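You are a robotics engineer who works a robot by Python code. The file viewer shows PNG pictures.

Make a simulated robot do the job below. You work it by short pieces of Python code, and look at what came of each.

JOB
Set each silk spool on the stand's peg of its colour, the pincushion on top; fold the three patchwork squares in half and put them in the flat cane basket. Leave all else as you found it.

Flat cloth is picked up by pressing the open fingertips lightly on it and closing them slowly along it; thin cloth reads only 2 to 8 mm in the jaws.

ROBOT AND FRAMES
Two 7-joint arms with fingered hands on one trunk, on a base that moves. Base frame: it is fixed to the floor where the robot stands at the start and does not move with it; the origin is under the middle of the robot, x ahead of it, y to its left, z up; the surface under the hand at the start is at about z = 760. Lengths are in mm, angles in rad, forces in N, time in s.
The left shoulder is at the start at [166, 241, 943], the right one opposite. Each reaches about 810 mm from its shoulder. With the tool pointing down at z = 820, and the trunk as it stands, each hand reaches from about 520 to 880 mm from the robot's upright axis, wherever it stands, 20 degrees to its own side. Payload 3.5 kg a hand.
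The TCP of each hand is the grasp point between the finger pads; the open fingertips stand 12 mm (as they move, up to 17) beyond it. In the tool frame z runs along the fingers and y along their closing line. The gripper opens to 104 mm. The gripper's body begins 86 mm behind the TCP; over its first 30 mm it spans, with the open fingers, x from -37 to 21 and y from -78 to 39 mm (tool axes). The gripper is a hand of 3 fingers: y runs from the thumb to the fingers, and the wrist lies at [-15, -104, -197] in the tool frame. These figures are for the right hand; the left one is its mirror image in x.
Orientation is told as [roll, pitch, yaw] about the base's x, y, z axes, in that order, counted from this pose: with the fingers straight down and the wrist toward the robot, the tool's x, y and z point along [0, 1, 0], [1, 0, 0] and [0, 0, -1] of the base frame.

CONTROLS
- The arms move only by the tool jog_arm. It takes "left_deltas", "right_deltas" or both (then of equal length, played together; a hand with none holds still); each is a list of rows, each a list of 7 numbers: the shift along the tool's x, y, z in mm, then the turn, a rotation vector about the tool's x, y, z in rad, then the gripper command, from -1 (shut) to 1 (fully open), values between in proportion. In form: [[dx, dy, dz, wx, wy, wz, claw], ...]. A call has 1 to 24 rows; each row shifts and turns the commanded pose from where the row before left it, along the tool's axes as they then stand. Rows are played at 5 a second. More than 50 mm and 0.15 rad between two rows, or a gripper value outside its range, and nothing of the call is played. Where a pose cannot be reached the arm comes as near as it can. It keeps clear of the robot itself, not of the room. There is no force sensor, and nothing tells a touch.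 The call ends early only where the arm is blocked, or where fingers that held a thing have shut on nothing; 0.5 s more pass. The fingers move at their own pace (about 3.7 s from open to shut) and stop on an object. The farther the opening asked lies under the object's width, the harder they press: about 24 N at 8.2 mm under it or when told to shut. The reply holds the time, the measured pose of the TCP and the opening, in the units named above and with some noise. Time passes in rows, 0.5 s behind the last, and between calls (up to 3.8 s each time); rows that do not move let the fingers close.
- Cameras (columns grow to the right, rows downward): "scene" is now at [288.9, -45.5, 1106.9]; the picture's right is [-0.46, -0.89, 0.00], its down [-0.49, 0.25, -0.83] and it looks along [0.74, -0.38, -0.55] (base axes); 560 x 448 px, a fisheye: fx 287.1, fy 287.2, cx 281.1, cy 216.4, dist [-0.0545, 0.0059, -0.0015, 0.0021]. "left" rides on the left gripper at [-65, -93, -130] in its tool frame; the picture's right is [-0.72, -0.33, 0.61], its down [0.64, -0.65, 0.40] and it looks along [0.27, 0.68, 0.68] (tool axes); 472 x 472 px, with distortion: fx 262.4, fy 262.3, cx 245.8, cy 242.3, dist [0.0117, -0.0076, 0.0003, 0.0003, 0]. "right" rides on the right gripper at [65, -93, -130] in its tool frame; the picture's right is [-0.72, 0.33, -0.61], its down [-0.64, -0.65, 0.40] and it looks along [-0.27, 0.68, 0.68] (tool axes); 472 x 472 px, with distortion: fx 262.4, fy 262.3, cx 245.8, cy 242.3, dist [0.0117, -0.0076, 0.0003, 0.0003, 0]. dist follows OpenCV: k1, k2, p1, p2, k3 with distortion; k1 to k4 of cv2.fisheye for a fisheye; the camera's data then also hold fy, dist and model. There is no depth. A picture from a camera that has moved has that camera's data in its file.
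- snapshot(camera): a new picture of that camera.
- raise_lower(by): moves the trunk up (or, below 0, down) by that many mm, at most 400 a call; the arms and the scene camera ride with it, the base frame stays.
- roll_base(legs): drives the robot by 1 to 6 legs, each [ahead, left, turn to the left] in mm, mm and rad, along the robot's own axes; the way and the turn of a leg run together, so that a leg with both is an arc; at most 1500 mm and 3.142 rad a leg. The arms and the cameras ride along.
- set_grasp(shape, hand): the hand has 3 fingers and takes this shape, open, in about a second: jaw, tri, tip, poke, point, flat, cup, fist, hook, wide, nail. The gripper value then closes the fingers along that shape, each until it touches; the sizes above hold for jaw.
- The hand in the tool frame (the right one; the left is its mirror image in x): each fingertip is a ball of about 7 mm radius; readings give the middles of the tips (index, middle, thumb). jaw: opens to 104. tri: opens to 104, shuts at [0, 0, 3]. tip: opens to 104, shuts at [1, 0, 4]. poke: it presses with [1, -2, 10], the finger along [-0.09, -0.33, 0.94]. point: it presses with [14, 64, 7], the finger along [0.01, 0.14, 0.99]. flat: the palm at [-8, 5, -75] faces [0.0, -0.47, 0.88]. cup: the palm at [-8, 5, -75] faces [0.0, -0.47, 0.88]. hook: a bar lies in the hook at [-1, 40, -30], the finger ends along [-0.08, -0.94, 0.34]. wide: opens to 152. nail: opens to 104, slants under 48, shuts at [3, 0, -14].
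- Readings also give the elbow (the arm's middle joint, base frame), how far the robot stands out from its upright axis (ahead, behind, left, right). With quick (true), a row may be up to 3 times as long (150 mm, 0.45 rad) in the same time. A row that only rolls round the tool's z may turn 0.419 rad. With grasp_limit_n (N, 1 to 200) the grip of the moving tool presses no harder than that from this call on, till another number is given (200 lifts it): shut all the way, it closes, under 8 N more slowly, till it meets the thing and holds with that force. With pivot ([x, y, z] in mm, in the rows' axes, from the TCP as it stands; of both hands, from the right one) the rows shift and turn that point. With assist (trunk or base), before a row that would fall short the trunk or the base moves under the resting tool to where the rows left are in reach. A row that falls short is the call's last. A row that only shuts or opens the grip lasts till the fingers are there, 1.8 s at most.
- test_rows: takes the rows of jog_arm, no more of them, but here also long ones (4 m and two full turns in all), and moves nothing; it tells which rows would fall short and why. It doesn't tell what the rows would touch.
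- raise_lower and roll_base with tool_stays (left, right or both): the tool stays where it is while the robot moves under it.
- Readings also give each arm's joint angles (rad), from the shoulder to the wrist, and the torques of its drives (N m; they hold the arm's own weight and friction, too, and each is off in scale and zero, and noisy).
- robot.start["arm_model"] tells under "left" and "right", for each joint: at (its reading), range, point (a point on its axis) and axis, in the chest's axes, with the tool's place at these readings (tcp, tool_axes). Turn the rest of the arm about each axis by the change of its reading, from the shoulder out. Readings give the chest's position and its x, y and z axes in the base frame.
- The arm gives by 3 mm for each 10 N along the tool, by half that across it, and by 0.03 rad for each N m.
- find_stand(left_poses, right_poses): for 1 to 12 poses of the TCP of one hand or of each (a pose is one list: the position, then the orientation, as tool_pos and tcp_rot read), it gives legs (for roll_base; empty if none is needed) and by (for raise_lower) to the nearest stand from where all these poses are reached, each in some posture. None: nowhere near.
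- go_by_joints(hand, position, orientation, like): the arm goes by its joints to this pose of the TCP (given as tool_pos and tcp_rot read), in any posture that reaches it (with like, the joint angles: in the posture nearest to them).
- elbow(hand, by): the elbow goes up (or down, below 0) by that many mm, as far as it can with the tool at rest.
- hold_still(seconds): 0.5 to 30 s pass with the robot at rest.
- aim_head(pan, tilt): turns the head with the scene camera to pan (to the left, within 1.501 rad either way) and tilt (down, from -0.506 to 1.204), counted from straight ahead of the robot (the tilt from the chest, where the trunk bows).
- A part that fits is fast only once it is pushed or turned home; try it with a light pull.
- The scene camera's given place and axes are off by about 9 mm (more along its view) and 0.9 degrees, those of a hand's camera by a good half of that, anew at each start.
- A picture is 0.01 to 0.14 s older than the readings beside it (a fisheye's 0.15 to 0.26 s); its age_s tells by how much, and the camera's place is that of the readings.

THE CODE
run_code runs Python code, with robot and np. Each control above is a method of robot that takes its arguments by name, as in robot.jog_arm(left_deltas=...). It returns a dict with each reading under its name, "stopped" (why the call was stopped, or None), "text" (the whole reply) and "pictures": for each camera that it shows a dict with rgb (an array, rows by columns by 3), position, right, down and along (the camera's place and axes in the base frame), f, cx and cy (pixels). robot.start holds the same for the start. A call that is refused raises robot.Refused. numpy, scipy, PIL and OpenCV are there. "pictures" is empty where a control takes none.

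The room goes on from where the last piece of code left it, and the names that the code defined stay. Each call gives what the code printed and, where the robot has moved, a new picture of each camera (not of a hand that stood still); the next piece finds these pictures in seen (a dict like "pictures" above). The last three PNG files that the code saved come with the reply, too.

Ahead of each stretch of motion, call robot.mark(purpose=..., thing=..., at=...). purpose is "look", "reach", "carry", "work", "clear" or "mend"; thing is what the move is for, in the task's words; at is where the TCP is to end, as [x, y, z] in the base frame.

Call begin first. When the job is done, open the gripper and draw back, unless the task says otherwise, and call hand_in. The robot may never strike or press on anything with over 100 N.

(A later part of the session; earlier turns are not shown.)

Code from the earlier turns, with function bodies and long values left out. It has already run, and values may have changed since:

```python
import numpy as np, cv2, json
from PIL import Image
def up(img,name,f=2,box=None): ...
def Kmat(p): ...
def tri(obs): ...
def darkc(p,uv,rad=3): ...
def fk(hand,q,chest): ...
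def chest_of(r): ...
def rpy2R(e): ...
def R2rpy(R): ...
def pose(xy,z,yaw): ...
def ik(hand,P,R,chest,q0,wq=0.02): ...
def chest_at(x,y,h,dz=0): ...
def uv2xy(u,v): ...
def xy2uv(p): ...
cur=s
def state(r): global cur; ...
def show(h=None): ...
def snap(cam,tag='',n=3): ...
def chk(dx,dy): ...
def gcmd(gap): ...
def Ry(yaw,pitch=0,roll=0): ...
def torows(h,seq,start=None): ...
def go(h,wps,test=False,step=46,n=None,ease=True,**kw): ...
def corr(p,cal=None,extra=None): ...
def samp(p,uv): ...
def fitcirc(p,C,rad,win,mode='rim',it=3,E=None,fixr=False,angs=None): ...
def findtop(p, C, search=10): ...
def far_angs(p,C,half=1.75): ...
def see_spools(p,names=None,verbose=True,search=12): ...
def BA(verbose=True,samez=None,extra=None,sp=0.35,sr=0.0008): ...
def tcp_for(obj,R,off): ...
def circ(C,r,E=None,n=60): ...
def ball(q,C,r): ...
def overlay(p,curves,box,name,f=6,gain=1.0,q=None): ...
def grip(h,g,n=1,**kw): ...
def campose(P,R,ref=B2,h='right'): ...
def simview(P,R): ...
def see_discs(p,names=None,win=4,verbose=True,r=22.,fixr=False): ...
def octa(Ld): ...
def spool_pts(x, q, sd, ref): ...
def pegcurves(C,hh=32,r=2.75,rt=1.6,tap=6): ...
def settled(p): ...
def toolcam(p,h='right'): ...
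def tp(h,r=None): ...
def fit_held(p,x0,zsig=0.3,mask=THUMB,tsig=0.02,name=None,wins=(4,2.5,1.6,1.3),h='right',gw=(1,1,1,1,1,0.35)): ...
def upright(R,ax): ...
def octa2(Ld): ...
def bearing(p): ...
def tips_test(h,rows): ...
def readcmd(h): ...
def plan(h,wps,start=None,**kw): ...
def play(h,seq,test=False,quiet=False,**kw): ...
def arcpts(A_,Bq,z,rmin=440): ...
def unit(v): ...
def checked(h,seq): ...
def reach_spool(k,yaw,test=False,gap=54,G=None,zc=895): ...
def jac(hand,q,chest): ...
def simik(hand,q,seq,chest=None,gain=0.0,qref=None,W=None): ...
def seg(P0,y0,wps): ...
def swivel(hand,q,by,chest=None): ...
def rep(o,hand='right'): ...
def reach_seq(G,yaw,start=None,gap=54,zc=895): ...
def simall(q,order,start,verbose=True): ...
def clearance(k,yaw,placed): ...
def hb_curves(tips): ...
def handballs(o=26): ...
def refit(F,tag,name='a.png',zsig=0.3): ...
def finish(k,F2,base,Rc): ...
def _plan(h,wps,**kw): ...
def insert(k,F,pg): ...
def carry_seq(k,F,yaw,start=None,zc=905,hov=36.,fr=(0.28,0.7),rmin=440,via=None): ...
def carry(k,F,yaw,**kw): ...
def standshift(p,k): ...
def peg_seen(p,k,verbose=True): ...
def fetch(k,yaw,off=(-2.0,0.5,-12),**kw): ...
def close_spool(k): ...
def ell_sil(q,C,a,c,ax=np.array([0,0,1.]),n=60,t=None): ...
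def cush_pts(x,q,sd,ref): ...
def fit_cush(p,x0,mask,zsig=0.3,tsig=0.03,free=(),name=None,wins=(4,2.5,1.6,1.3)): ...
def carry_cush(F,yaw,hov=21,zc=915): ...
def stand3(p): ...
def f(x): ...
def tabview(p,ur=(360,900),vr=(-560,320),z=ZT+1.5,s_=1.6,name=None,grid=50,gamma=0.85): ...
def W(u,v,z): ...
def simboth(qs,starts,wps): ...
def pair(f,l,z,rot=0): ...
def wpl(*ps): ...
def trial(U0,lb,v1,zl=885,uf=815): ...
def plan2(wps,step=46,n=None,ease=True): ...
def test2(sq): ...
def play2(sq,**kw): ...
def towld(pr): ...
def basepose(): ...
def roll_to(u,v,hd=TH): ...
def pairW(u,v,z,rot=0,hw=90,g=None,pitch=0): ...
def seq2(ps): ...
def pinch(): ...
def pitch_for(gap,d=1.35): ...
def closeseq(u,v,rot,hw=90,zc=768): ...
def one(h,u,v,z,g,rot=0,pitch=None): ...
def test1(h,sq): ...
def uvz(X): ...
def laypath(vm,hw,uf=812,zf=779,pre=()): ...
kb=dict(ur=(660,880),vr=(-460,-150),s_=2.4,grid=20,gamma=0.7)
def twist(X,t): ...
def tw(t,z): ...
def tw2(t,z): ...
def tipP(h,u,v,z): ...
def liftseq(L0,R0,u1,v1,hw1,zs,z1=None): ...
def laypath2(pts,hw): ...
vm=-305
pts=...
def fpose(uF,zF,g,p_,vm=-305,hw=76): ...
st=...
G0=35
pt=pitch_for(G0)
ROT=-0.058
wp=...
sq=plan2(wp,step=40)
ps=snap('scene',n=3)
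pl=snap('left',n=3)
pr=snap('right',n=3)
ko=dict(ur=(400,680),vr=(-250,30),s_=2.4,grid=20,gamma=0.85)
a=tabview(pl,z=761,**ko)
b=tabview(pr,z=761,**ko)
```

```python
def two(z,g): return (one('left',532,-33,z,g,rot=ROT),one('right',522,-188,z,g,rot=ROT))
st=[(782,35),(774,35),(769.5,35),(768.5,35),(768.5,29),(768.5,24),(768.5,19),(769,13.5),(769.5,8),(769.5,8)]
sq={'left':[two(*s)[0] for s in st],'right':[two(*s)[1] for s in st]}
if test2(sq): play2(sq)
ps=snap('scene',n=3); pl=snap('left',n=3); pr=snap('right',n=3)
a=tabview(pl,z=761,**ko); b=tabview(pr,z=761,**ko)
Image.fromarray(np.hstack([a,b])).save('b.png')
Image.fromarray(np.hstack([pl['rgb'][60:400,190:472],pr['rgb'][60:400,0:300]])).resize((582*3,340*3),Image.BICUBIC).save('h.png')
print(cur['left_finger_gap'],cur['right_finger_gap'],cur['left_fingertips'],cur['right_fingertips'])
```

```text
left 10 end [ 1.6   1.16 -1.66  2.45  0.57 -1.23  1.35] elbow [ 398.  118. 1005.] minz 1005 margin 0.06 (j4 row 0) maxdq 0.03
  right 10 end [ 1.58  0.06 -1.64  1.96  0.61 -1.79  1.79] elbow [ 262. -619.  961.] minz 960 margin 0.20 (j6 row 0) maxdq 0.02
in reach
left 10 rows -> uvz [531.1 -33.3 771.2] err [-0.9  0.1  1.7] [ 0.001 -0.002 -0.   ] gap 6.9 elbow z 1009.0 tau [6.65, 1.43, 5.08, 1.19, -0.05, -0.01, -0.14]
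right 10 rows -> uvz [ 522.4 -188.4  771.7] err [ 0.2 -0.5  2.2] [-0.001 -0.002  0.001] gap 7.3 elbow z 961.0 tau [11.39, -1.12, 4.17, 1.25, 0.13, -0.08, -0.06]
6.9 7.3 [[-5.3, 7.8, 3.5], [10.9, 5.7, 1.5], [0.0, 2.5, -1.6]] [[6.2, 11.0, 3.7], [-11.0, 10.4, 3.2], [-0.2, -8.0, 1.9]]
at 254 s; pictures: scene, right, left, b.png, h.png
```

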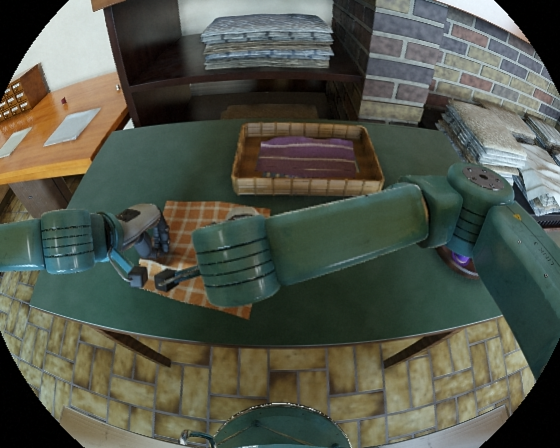

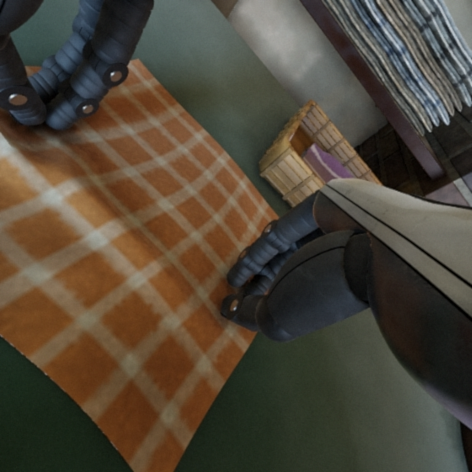

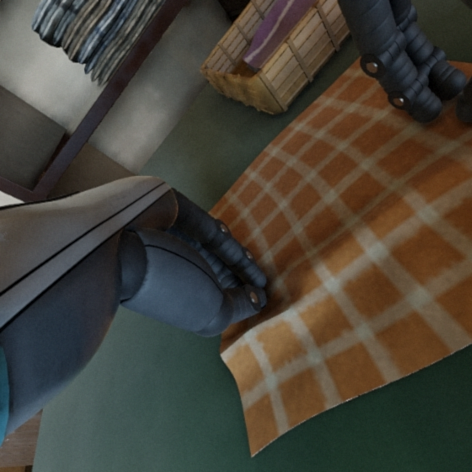

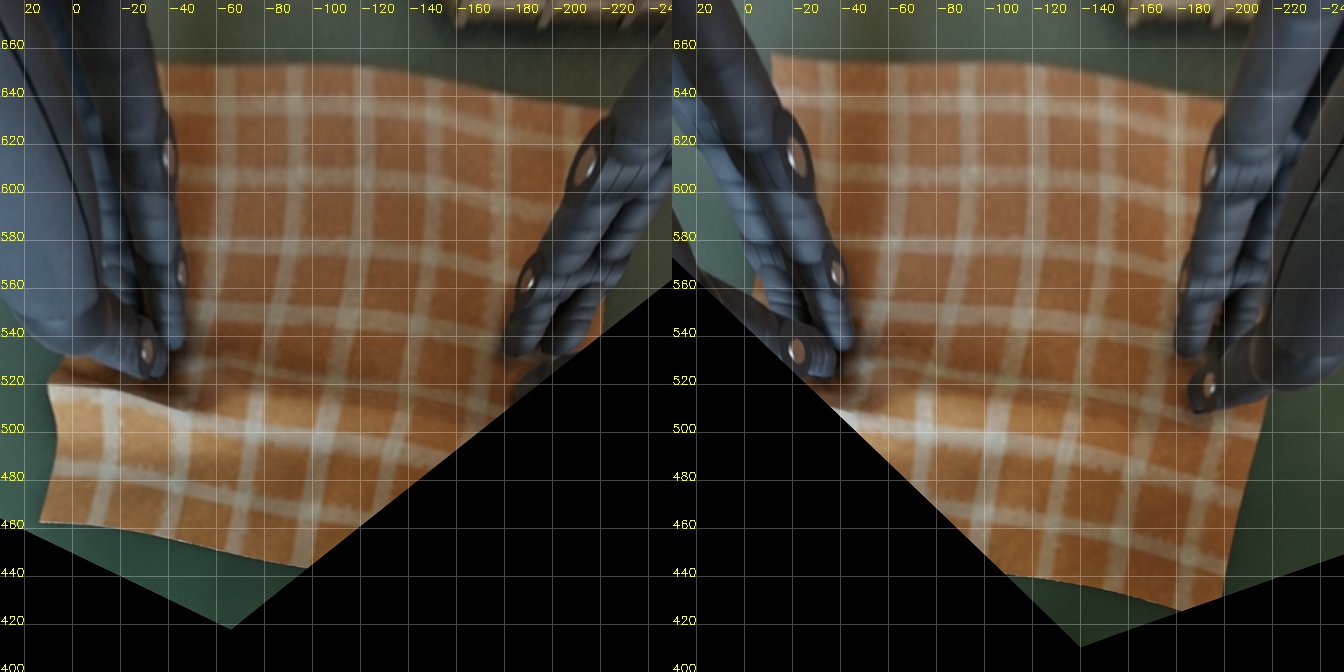

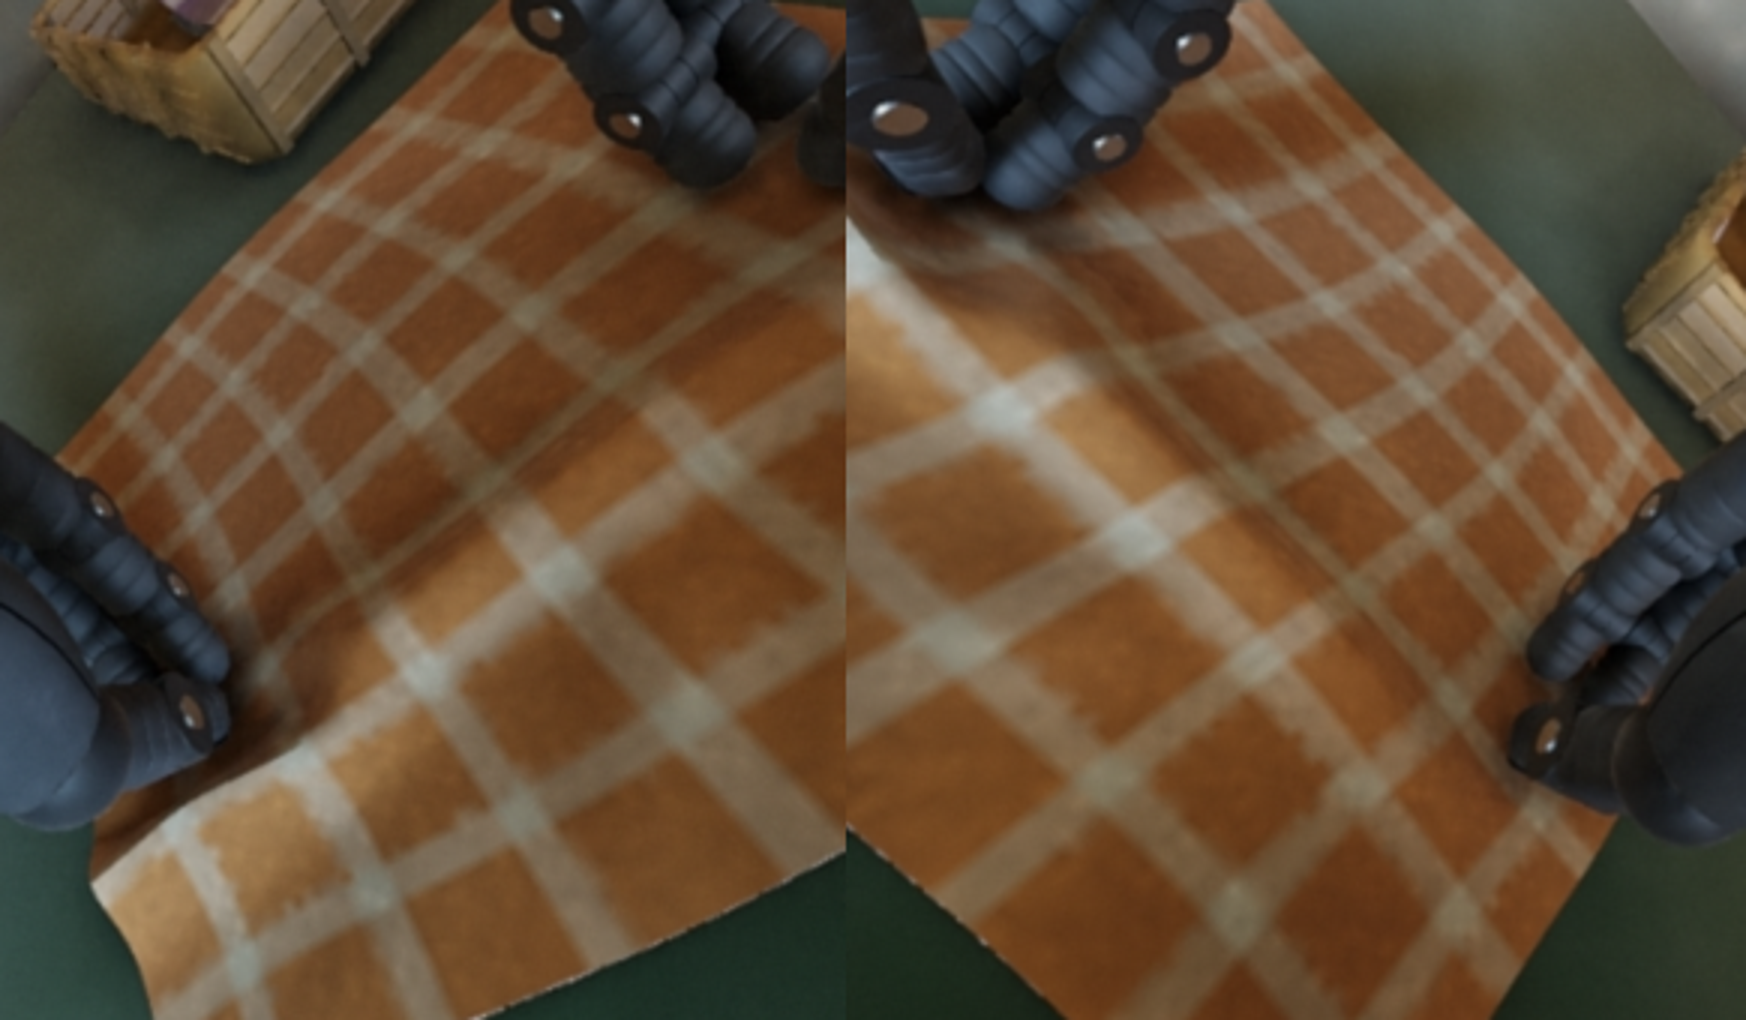

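```python
robot.mark(purpose='mend',thing='orange patchwork square',at=[float(x) for x in W(552,-111,768)])
ROT=-0.08
st=[(532,522,775,14,-0.06),(534,524,784,26,-0.06),(545,533,792,40,-0.07),(556,542,792,52,ROT),(559,545,789,52,ROT)]
sq={'left':[one('left',a,-34,z,g,rot=r_) for a,b,z,g,r_ in st],'right':[one('right',b,-189,z,g,rot=r_) for a,b,z,g,r_ in st]}
if test2(sq): play2(sq)
ps=snap('scene',n=3); pl=snap('left',n=3); pr=snap('right',n=3)
a=tabview(pl,z=761,**ko); b=tabview(pr,z=761,**ko)
Image.fromarray(np.hstack([a,b])).save('b.png')
print(cur['left_finger_gap'],cur['right_finger_gap'],cur['left_fingertips'],cur['right_fingertips'])
```

```text
left 5 end [ 1.7   1.12 -1.64  2.35  0.74 -1.19  1.24] elbow [ 408.  108. 1019.] minz 1010 margin 0.06 (j4 row 0) maxdq 0.06
  right 5 end [ 1.61  0.07 -1.57  1.89  0.67 -1.77  1.72] elbow [ 263. -623.  972.] minz 962 margin 0.20 (j6 row 1) maxdq 0.03
in reach
left 5 rows -> uvz [558.4 -34.7 789.4] err [-0.8 -0.4  0.4] [-0.004 -0.002  0.001] gap 49.1 elbow z 1017.0 tau [8.15, 0.52, 6.53, 0.49, -0.36, 0.32, -0.11]
right 5 rows -> uvz [ 544.8 -189.2  790.4] err [-0.3 -0.1  1.4] [0.001 0.003 0.002] gap 50.3 elbow z 975.0 tau [12.7, -0.63, 4.9, 1.32, -0.45, -0.04, 0.16]
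49.1 50.3 [[-5.2, 32.0, 3.7], [11.4, 33.3, 3.4], [0.2, -33.8, 2.2]] [[6.3, 32.5, 4.1], [-10.7, 32.9, 4.3], [0.2, -33.5, 3.0]]
at 256 s; pictures: scene, right, left, b.png
```

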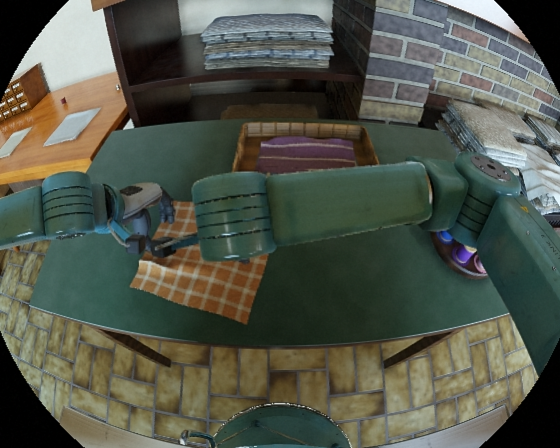

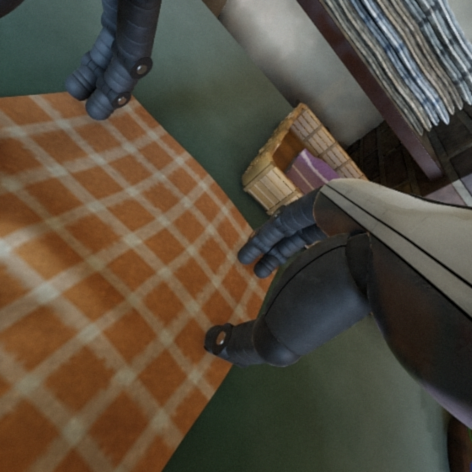

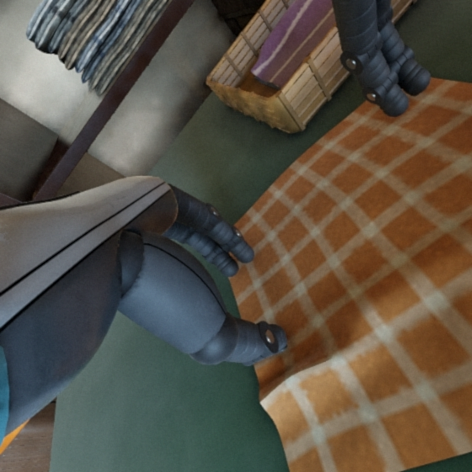

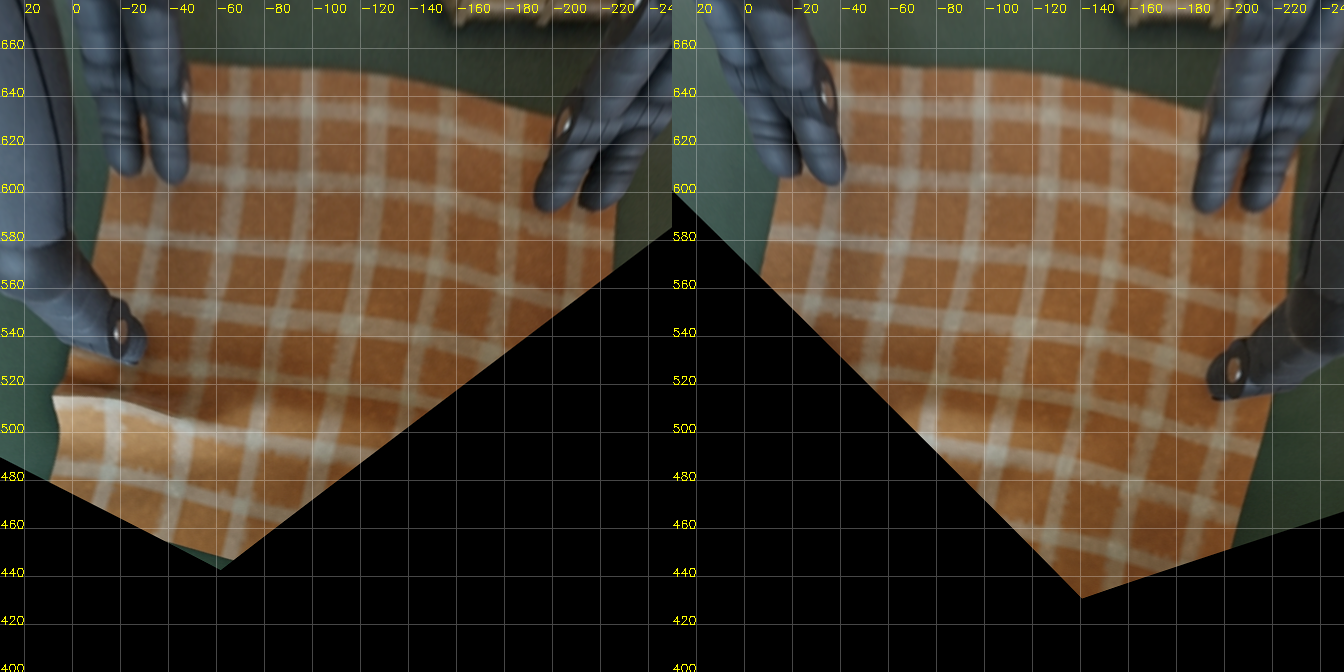

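```python
ROT=-0.155; U0,V0,HW=550,-115,78
st=[(783,52),(775,52),(770,52),(768.5,52)]+[(768.5,g) for g in(48,44,40,36,32,28,24)]+[(769,20),(769.5,16)]
sq=seq2([pairW(U0,V0,z,hw=HW,g=gcmd(g),pitch=pitch_for(g),rot=ROT+(0.035 if i==0 else 0)) for i,(z,g) in enumerate(st)])
if test2(sq): play2(sq)
ps=snap('scene',n=3); pl=snap('left',n=3); pr=snap('right',n=3)
a=tabview(pl,z=761,**ko); b=tabview(pr,z=761,**ko)
Image.fromarray(np.hstack([a,b])).save('b.png')
Image.fromarray(np.hstack([pl['rgb'][60:400,190:472],pr['rgb'][60:400,0:300]])).resize((582*3,340*3),Image.BICUBIC).save('h.png')
print(cur['left_finger_gap'],cur['right_finger_gap'],cur['left_fingertips'],cur['right_fingertips'])
```

```text
left 13 end [ 1.64  1.13 -1.66  2.32  0.66 -1.1   1.19] elbow [ 406.  110. 1009.] minz 1009 margin 0.18 (j4 row 0) maxdq 0.05
  right 13 end [ 1.58  0.04 -1.62  1.89  0.62 -1.81  1.82] elbow [ 263. -615.  961.] minz 960 margin 0.19 (j6 row 1) maxdq 0.04
in reach
left 13 rows -> uvz [560.8 -38.  769.9] err [-1.2  0.4  0.4] [ 0.005  0.003 -0.004] gap 14.6 elbow z 1009.0 tau [8.26, 1.5, 6.32, 1.08, -0.35, 0.29, -0.04]
right 13 rows -> uvz [ 537.3 -191.9  772.2] err [-0.5  0.4  2.7] [-0.001 -0.002  0.002] gap 22.0 elbow z 960.0 tau [11.82, -1.57, 4.17, 0.88, -0.1, -0.12, 0.05]
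14.6 22.0 [[-5.3, 8.9, 2.1], [10.8, 10.6, 1.5], [-0.6, 0.6, -2.7]] [[6.3, 15.6, 4.2], [-10.8, 14.5, 2.0], [0.4, -17.9, 1.7]]
at 259 s; pictures: scene, right, left, b.png, h.png
```

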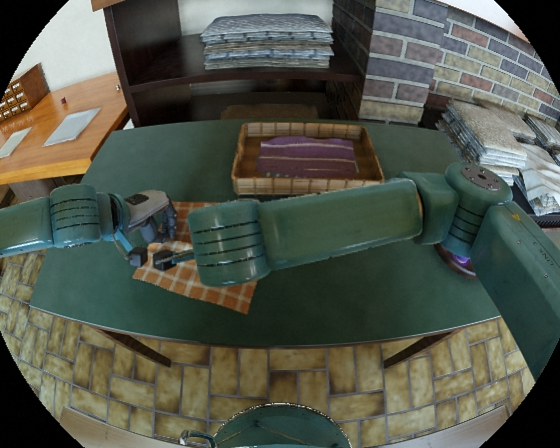

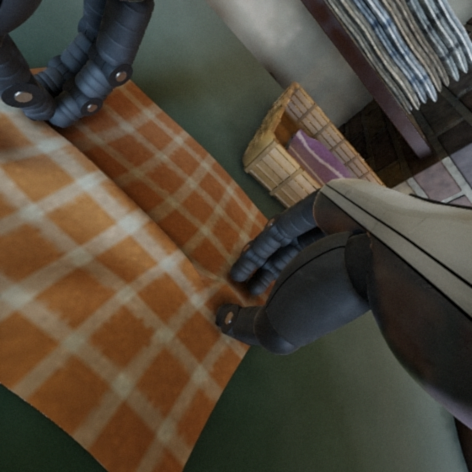

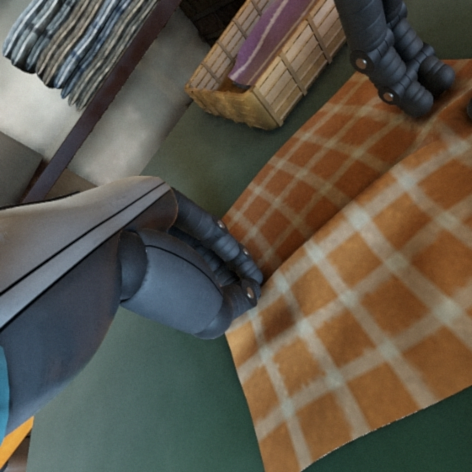

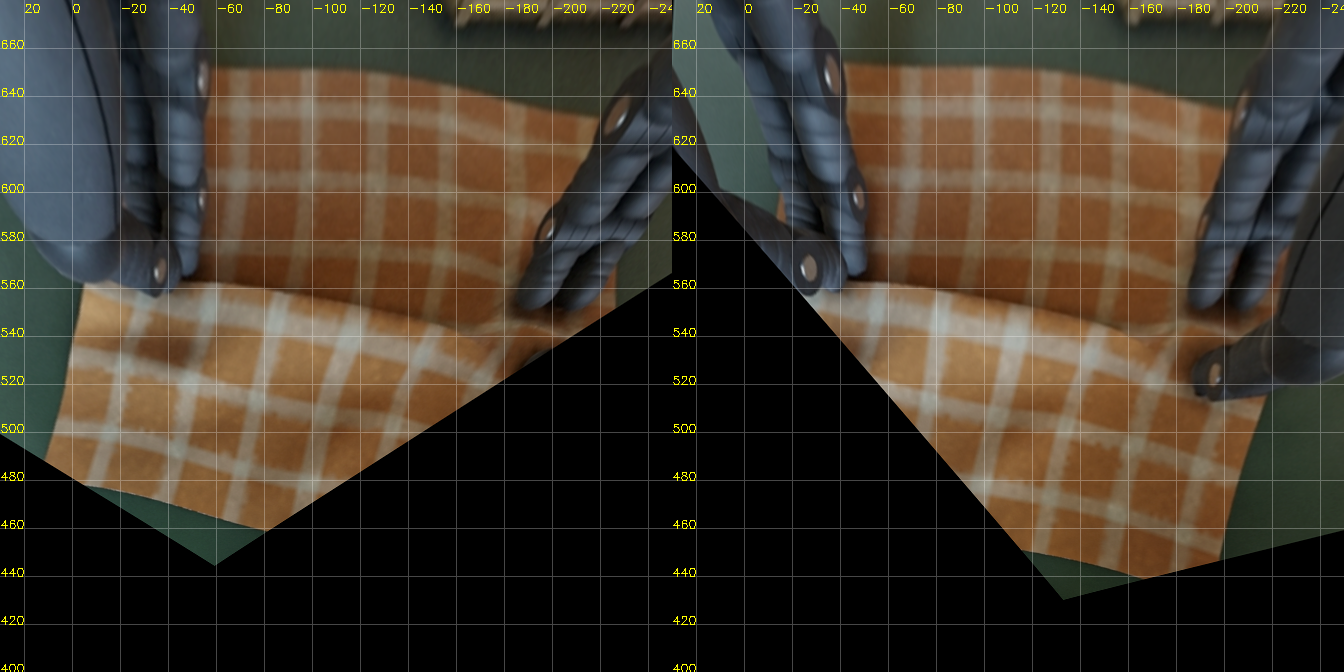

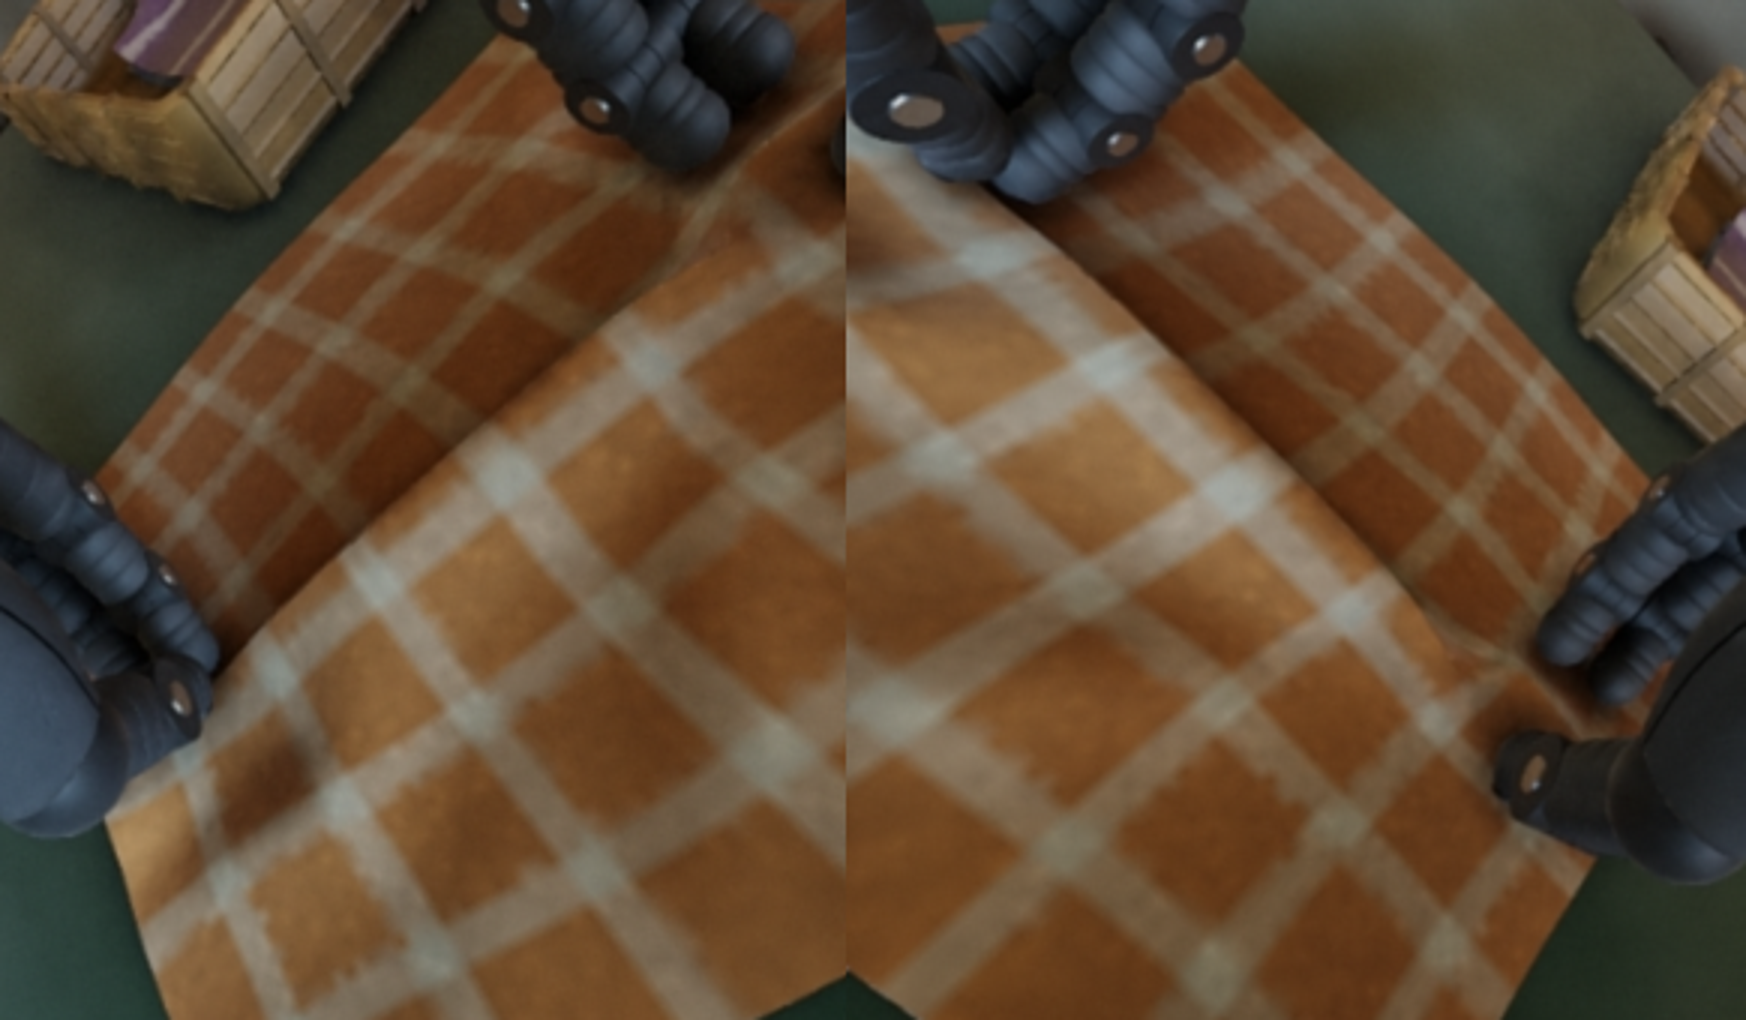

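```python
pl=snap('left',n=6); pr=snap('right',n=6)
def z_(p,box,f=7,g=0.6):
    x0,y0,x1,y1=box; im=cv2.resize(p['rgb'][y0:y1,x0:x1],None,fx=f,fy=f,interpolation=cv2.INTER_CUBIC); return (255*(im/255.)**g).astype(np.uint8)
A=np.hstack([z_(pr,(0,60,110,160)),z_(pl,(195,250,305,350))]); B=np.hstack([z_(pl,(362,65,472,165)),z_(pr,(175,250,285,350))])
Image.fromarray(np.vstack([A,B])).save('z.png')
print(cur['left_finger_gap'],cur['right_finger_gap'],cur['left_fingertips'],cur['right_fingertips'])
```

```text
14.6 22.0 [[-5.3, 8.9, 2.1], [10.8, 10.6, 1.5], [-0.6, 0.6, -2.7]] [[6.3, 15.6, 4.2], [-10.8, 14.5, 2.0], [0.4, -17.9, 1.7]]
at 259 s; pictures: z.png
```

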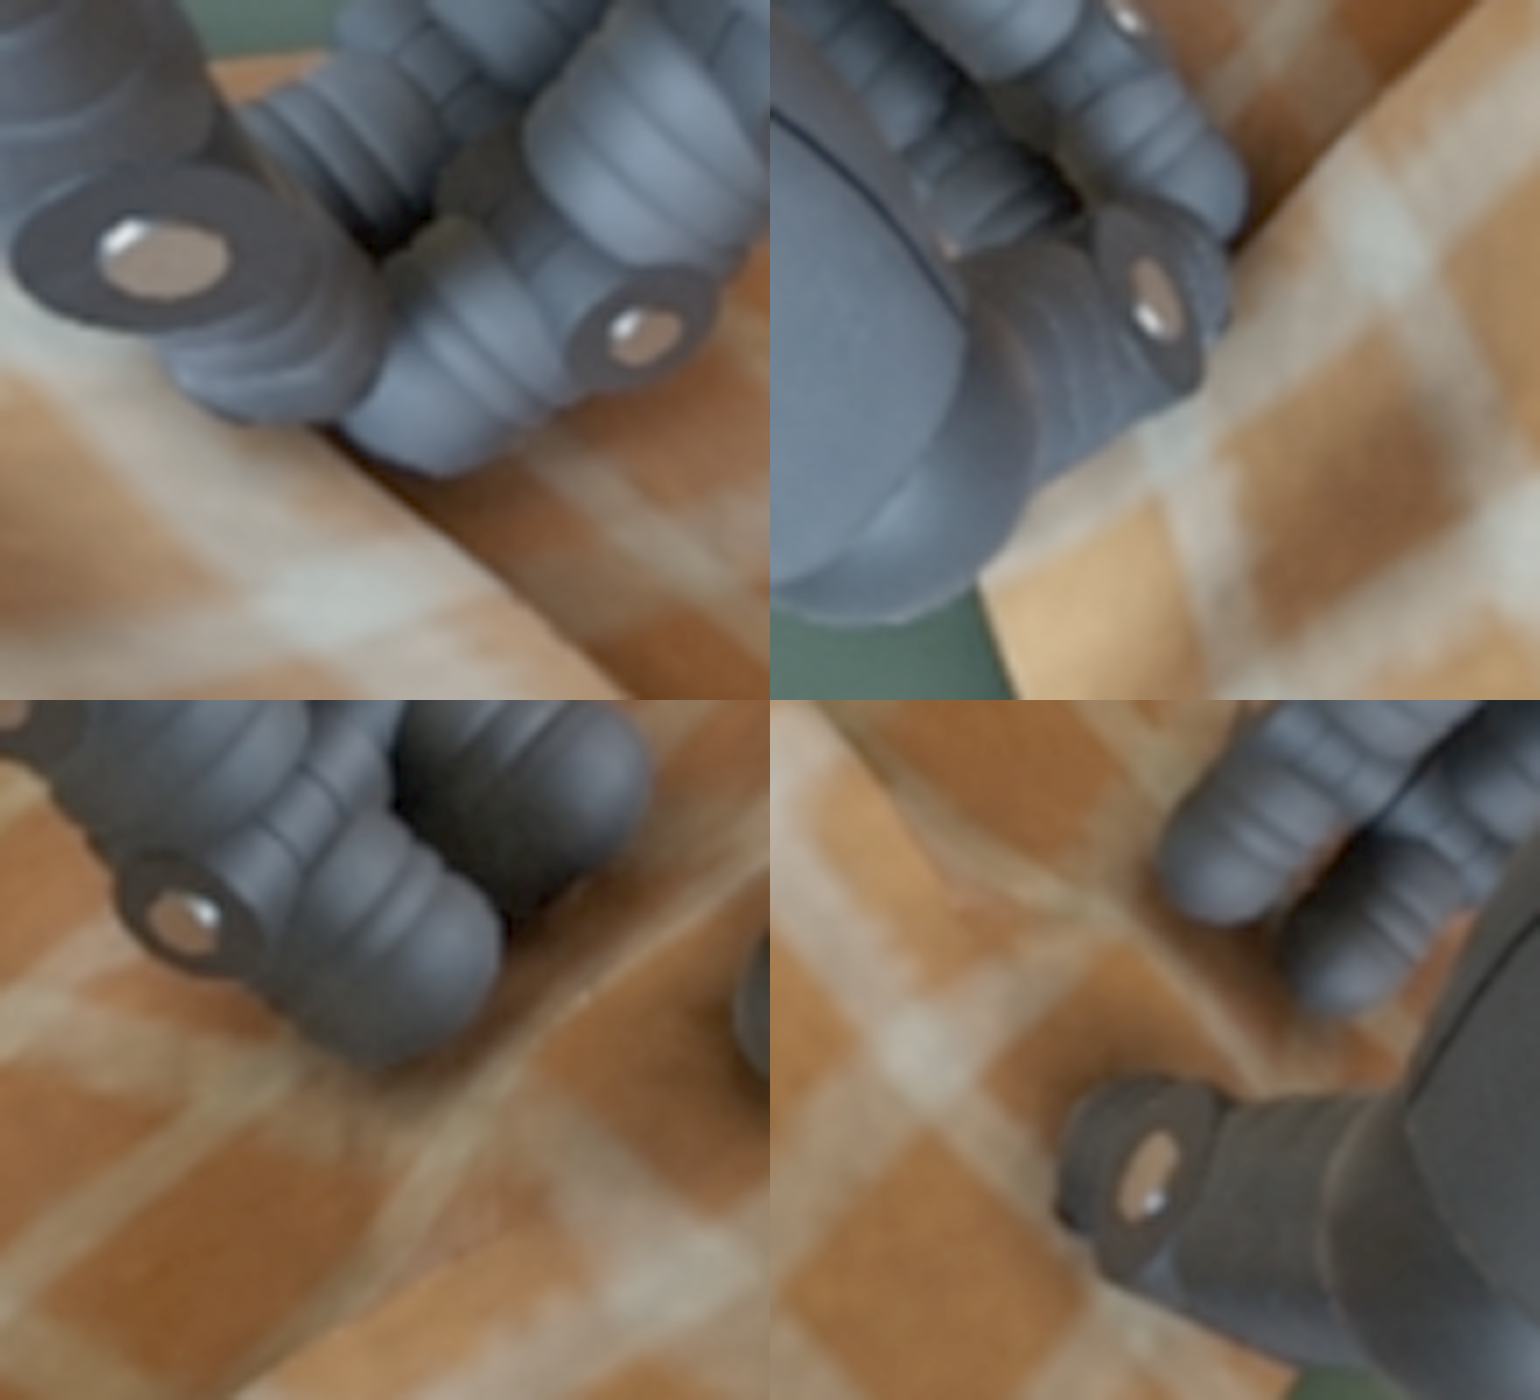

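```python
def both(uL,uR,z,g,vL=-38,vR=-192): return one('left',uL,vL,z,g,rot=ROT),one('right',uR,vR,z,g,rot=ROT)
st=[(562,538,776,22),(560,536,783,32),(556,533,788,42),(553,531,788,44)]
sq={'left':[both(*s)[0] for s in st],'right':[both(*s)[1] for s in st]}
if test2(sq): play2(sq)
ps=snap('scene',n=3); pl=snap('left',n=4); pr=snap('right',n=4)
a=tabview(pl,z=761,**ko); b=tabview(pr,z=761,**ko)
Image.fromarray(np.hstack([a,b])).save('b.png')
Image.fromarray(np.hstack([pl['rgb'][60:430,190:472],pr['rgb'][60:430,0:300]])).resize((582*3,370*3),Image.BICUBIC).save('h.png')
print(cur['left_finger_gap'],cur['right_finger_gap'],cur['left_fingertips'],cur['right_fingertips'])
```

```text
left 4 end [ 1.68  1.14 -1.63  2.36  0.75 -1.15  1.17] elbow [ 404.  113. 1017.] minz 1011 margin 0.15 (j4 row 3) maxdq 0.03
  right 4 end [ 1.59  0.04 -1.57  1.91  0.67 -1.86  1.81] elbow [ 265. -615.  967.] minz 962 margin 0.15 (j6 row 3) maxdq 0.02
in reach
left 4 rows -> uvz [552.1 -38.7 789.1] err [-1.1 -0.3  1.1] [-0.005 -0.002 -0.002] gap 40.2 elbow z 1017.0 tau [7.39, 0.51, 6.26, 0.77, -0.41, 0.24, -0.06]
right 4 rows -> uvz [ 530.9 -192.2  789.5] err [-0.2 -0.2  1.5] [0.    0.    0.002] gap 42.4 elbow z 977.0 tau [12.31, -1.71, 4.93, 0.93, -0.39, -0.14, 0.06]
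40.2 42.4 [[-5.7, 29.3, 4.5], [11.4, 29.2, 4.1], [-0.7, -29.8, 2.6]] [[5.8, 28.9, 3.7], [-11.3, 28.7, 4.2], [0.0, -29.7, 3.3]]
at 260 s; pictures: scene, right, left, b.png, h.png
```

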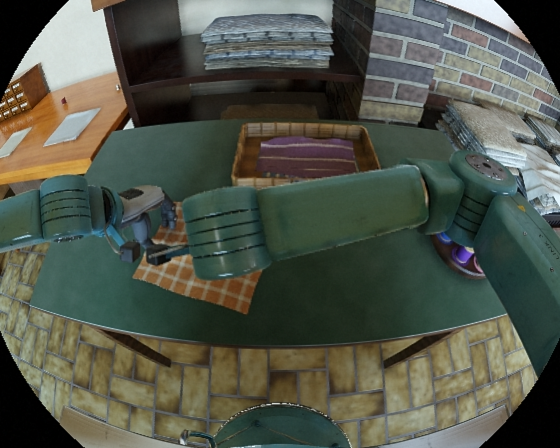

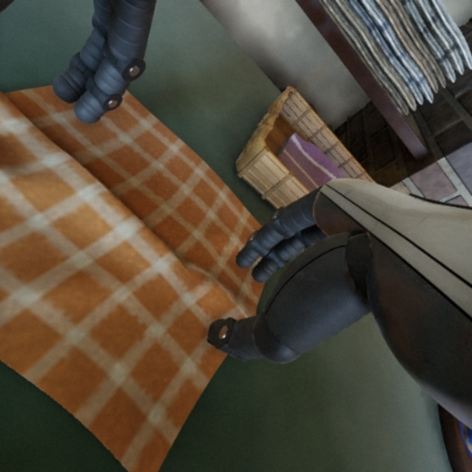

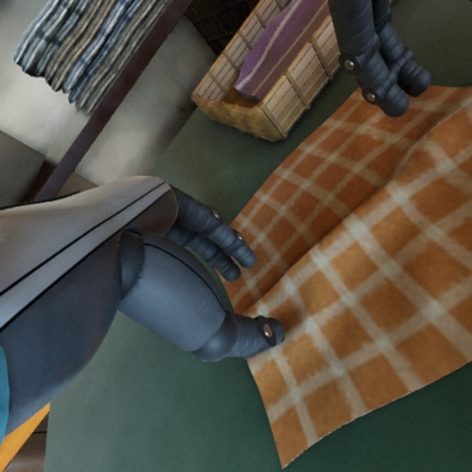

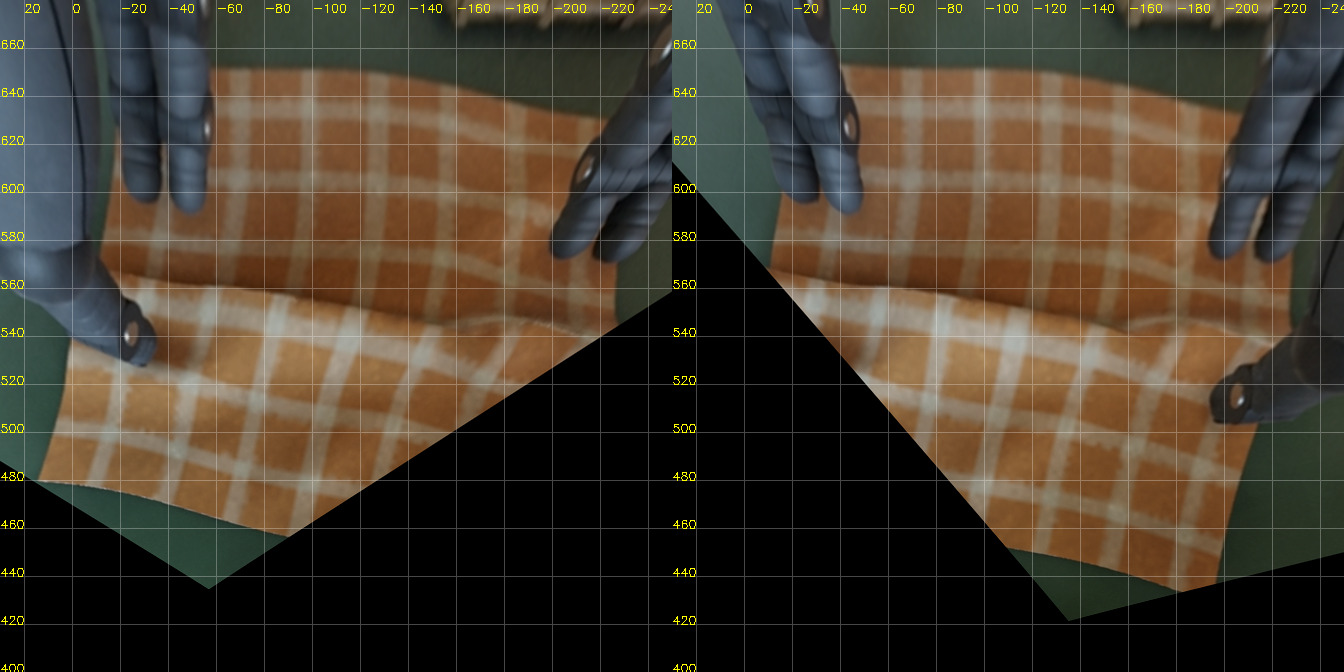

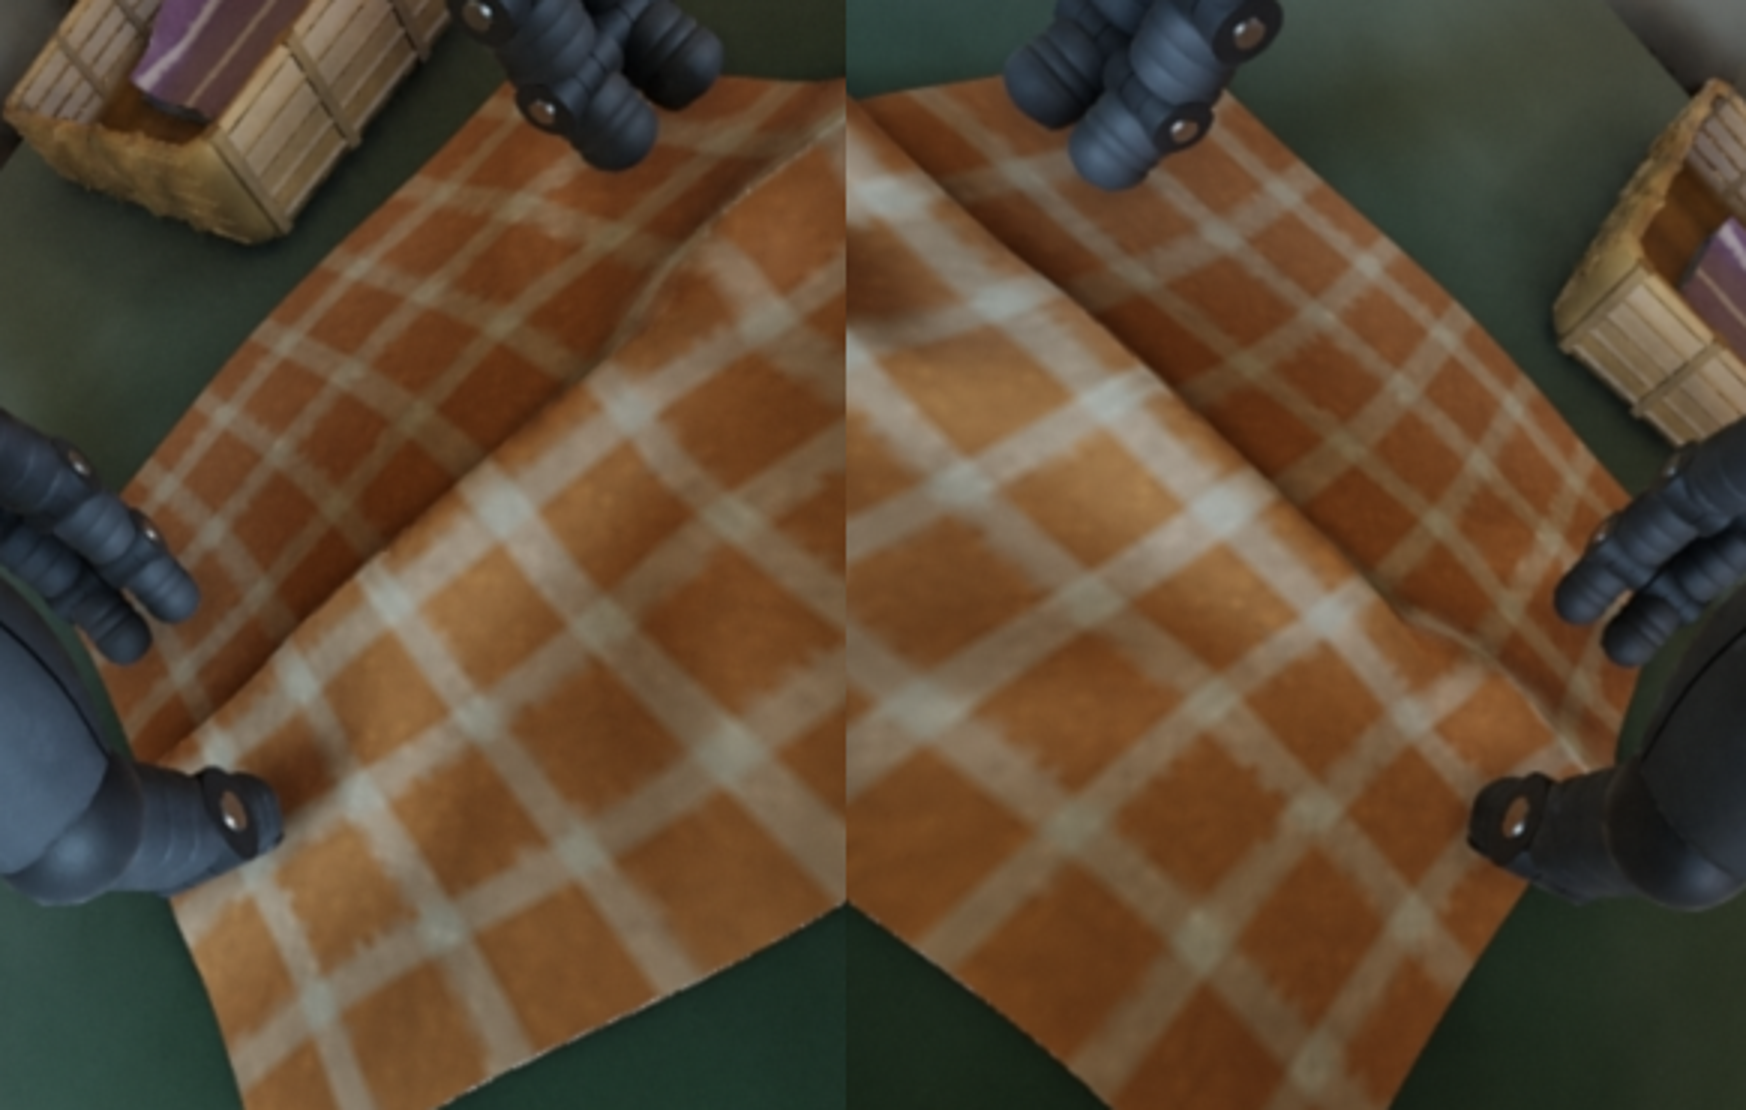

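```python
st=[(551,531,781,44),(549.5,531,774,44),(549.5,531,770.5,44),(549.5,531,770.5,44)]
sq={'left':[both(*s)[0] for s in st],'right':[both(*s)[1] for s in st]}
st=[(549.5,531,770.5,g) for g in(39,34,29,24,19,14,8,0,0,0)]
for i,h in enumerate(('left','right')): sq[h]+=[both(*s)[i] for s in st]
if test2(sq): play2(sq,grasp_limit_n=6)
ps=snap('scene',n=3); pl=snap('left',n=4); pr=snap('right',n=4)
a=tabview(pl,z=761,**ko); b=tabview(pr,z=761,**ko)
Image.fromarray(np.hstack([a,b])).save('b.png')
A=np.hstack([z_(pr,(0,60,110,160)),z_(pl,(195,250,305,350))]); B=np.hstack([z_(pl,(362,65,472,165)),z_(pr,(175,250,285,350))])
Image.fromarray(np.vstack([A,B])).save('z.png')
print(cur['left_finger_gap'],cur['right_finger_gap'],cur['left_fingertips'],cur['right_fingertips'])
```

```text
left 14 end [ 1.61  1.15 -1.65  2.37  0.63 -1.12  1.21] elbow [ 400.  115. 1009.] minz 1008 margin 0.14 (j4 row 11) maxdq 0.03
  right 14 end [ 1.6   0.04 -1.64  1.91  0.64 -1.82  1.86] elbow [ 265. -614.  967.] minz 967 margin 0.18 (j6 row 0) maxdq 0.01
in reach
left 14 rows -> uvz [548.5 -38.6 771.7] err [-1.2 -0.2  1.2] [0.005 0.003 0.005] gap 15.3 elbow z 1012.0 tau [7.32, 1.35, 5.81, 0.78, -0.37, 0.19, -0.09]
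right 14 rows -> uvz [ 530.7 -192.   772.1] err [-0.3  0.1  1.6] [0.005 0.003 0.002] gap 8.0 elbow z 966.0 tau [12.73, -1.56, 4.79, 0.96, -0.37, -0.19, 0.09]
15.3 8.0 [[-5.4, 12.4, 2.5], [10.9, 14.5, 3.0], [-0.7, -10.8, 2.0]] [[6.4, 7.2, 2.5], [-11.1, 6.1, 2.2], [1.0, -8.5, 0.6]]
at 264 s; pictures: scene, right, left, b.png, z.png
```

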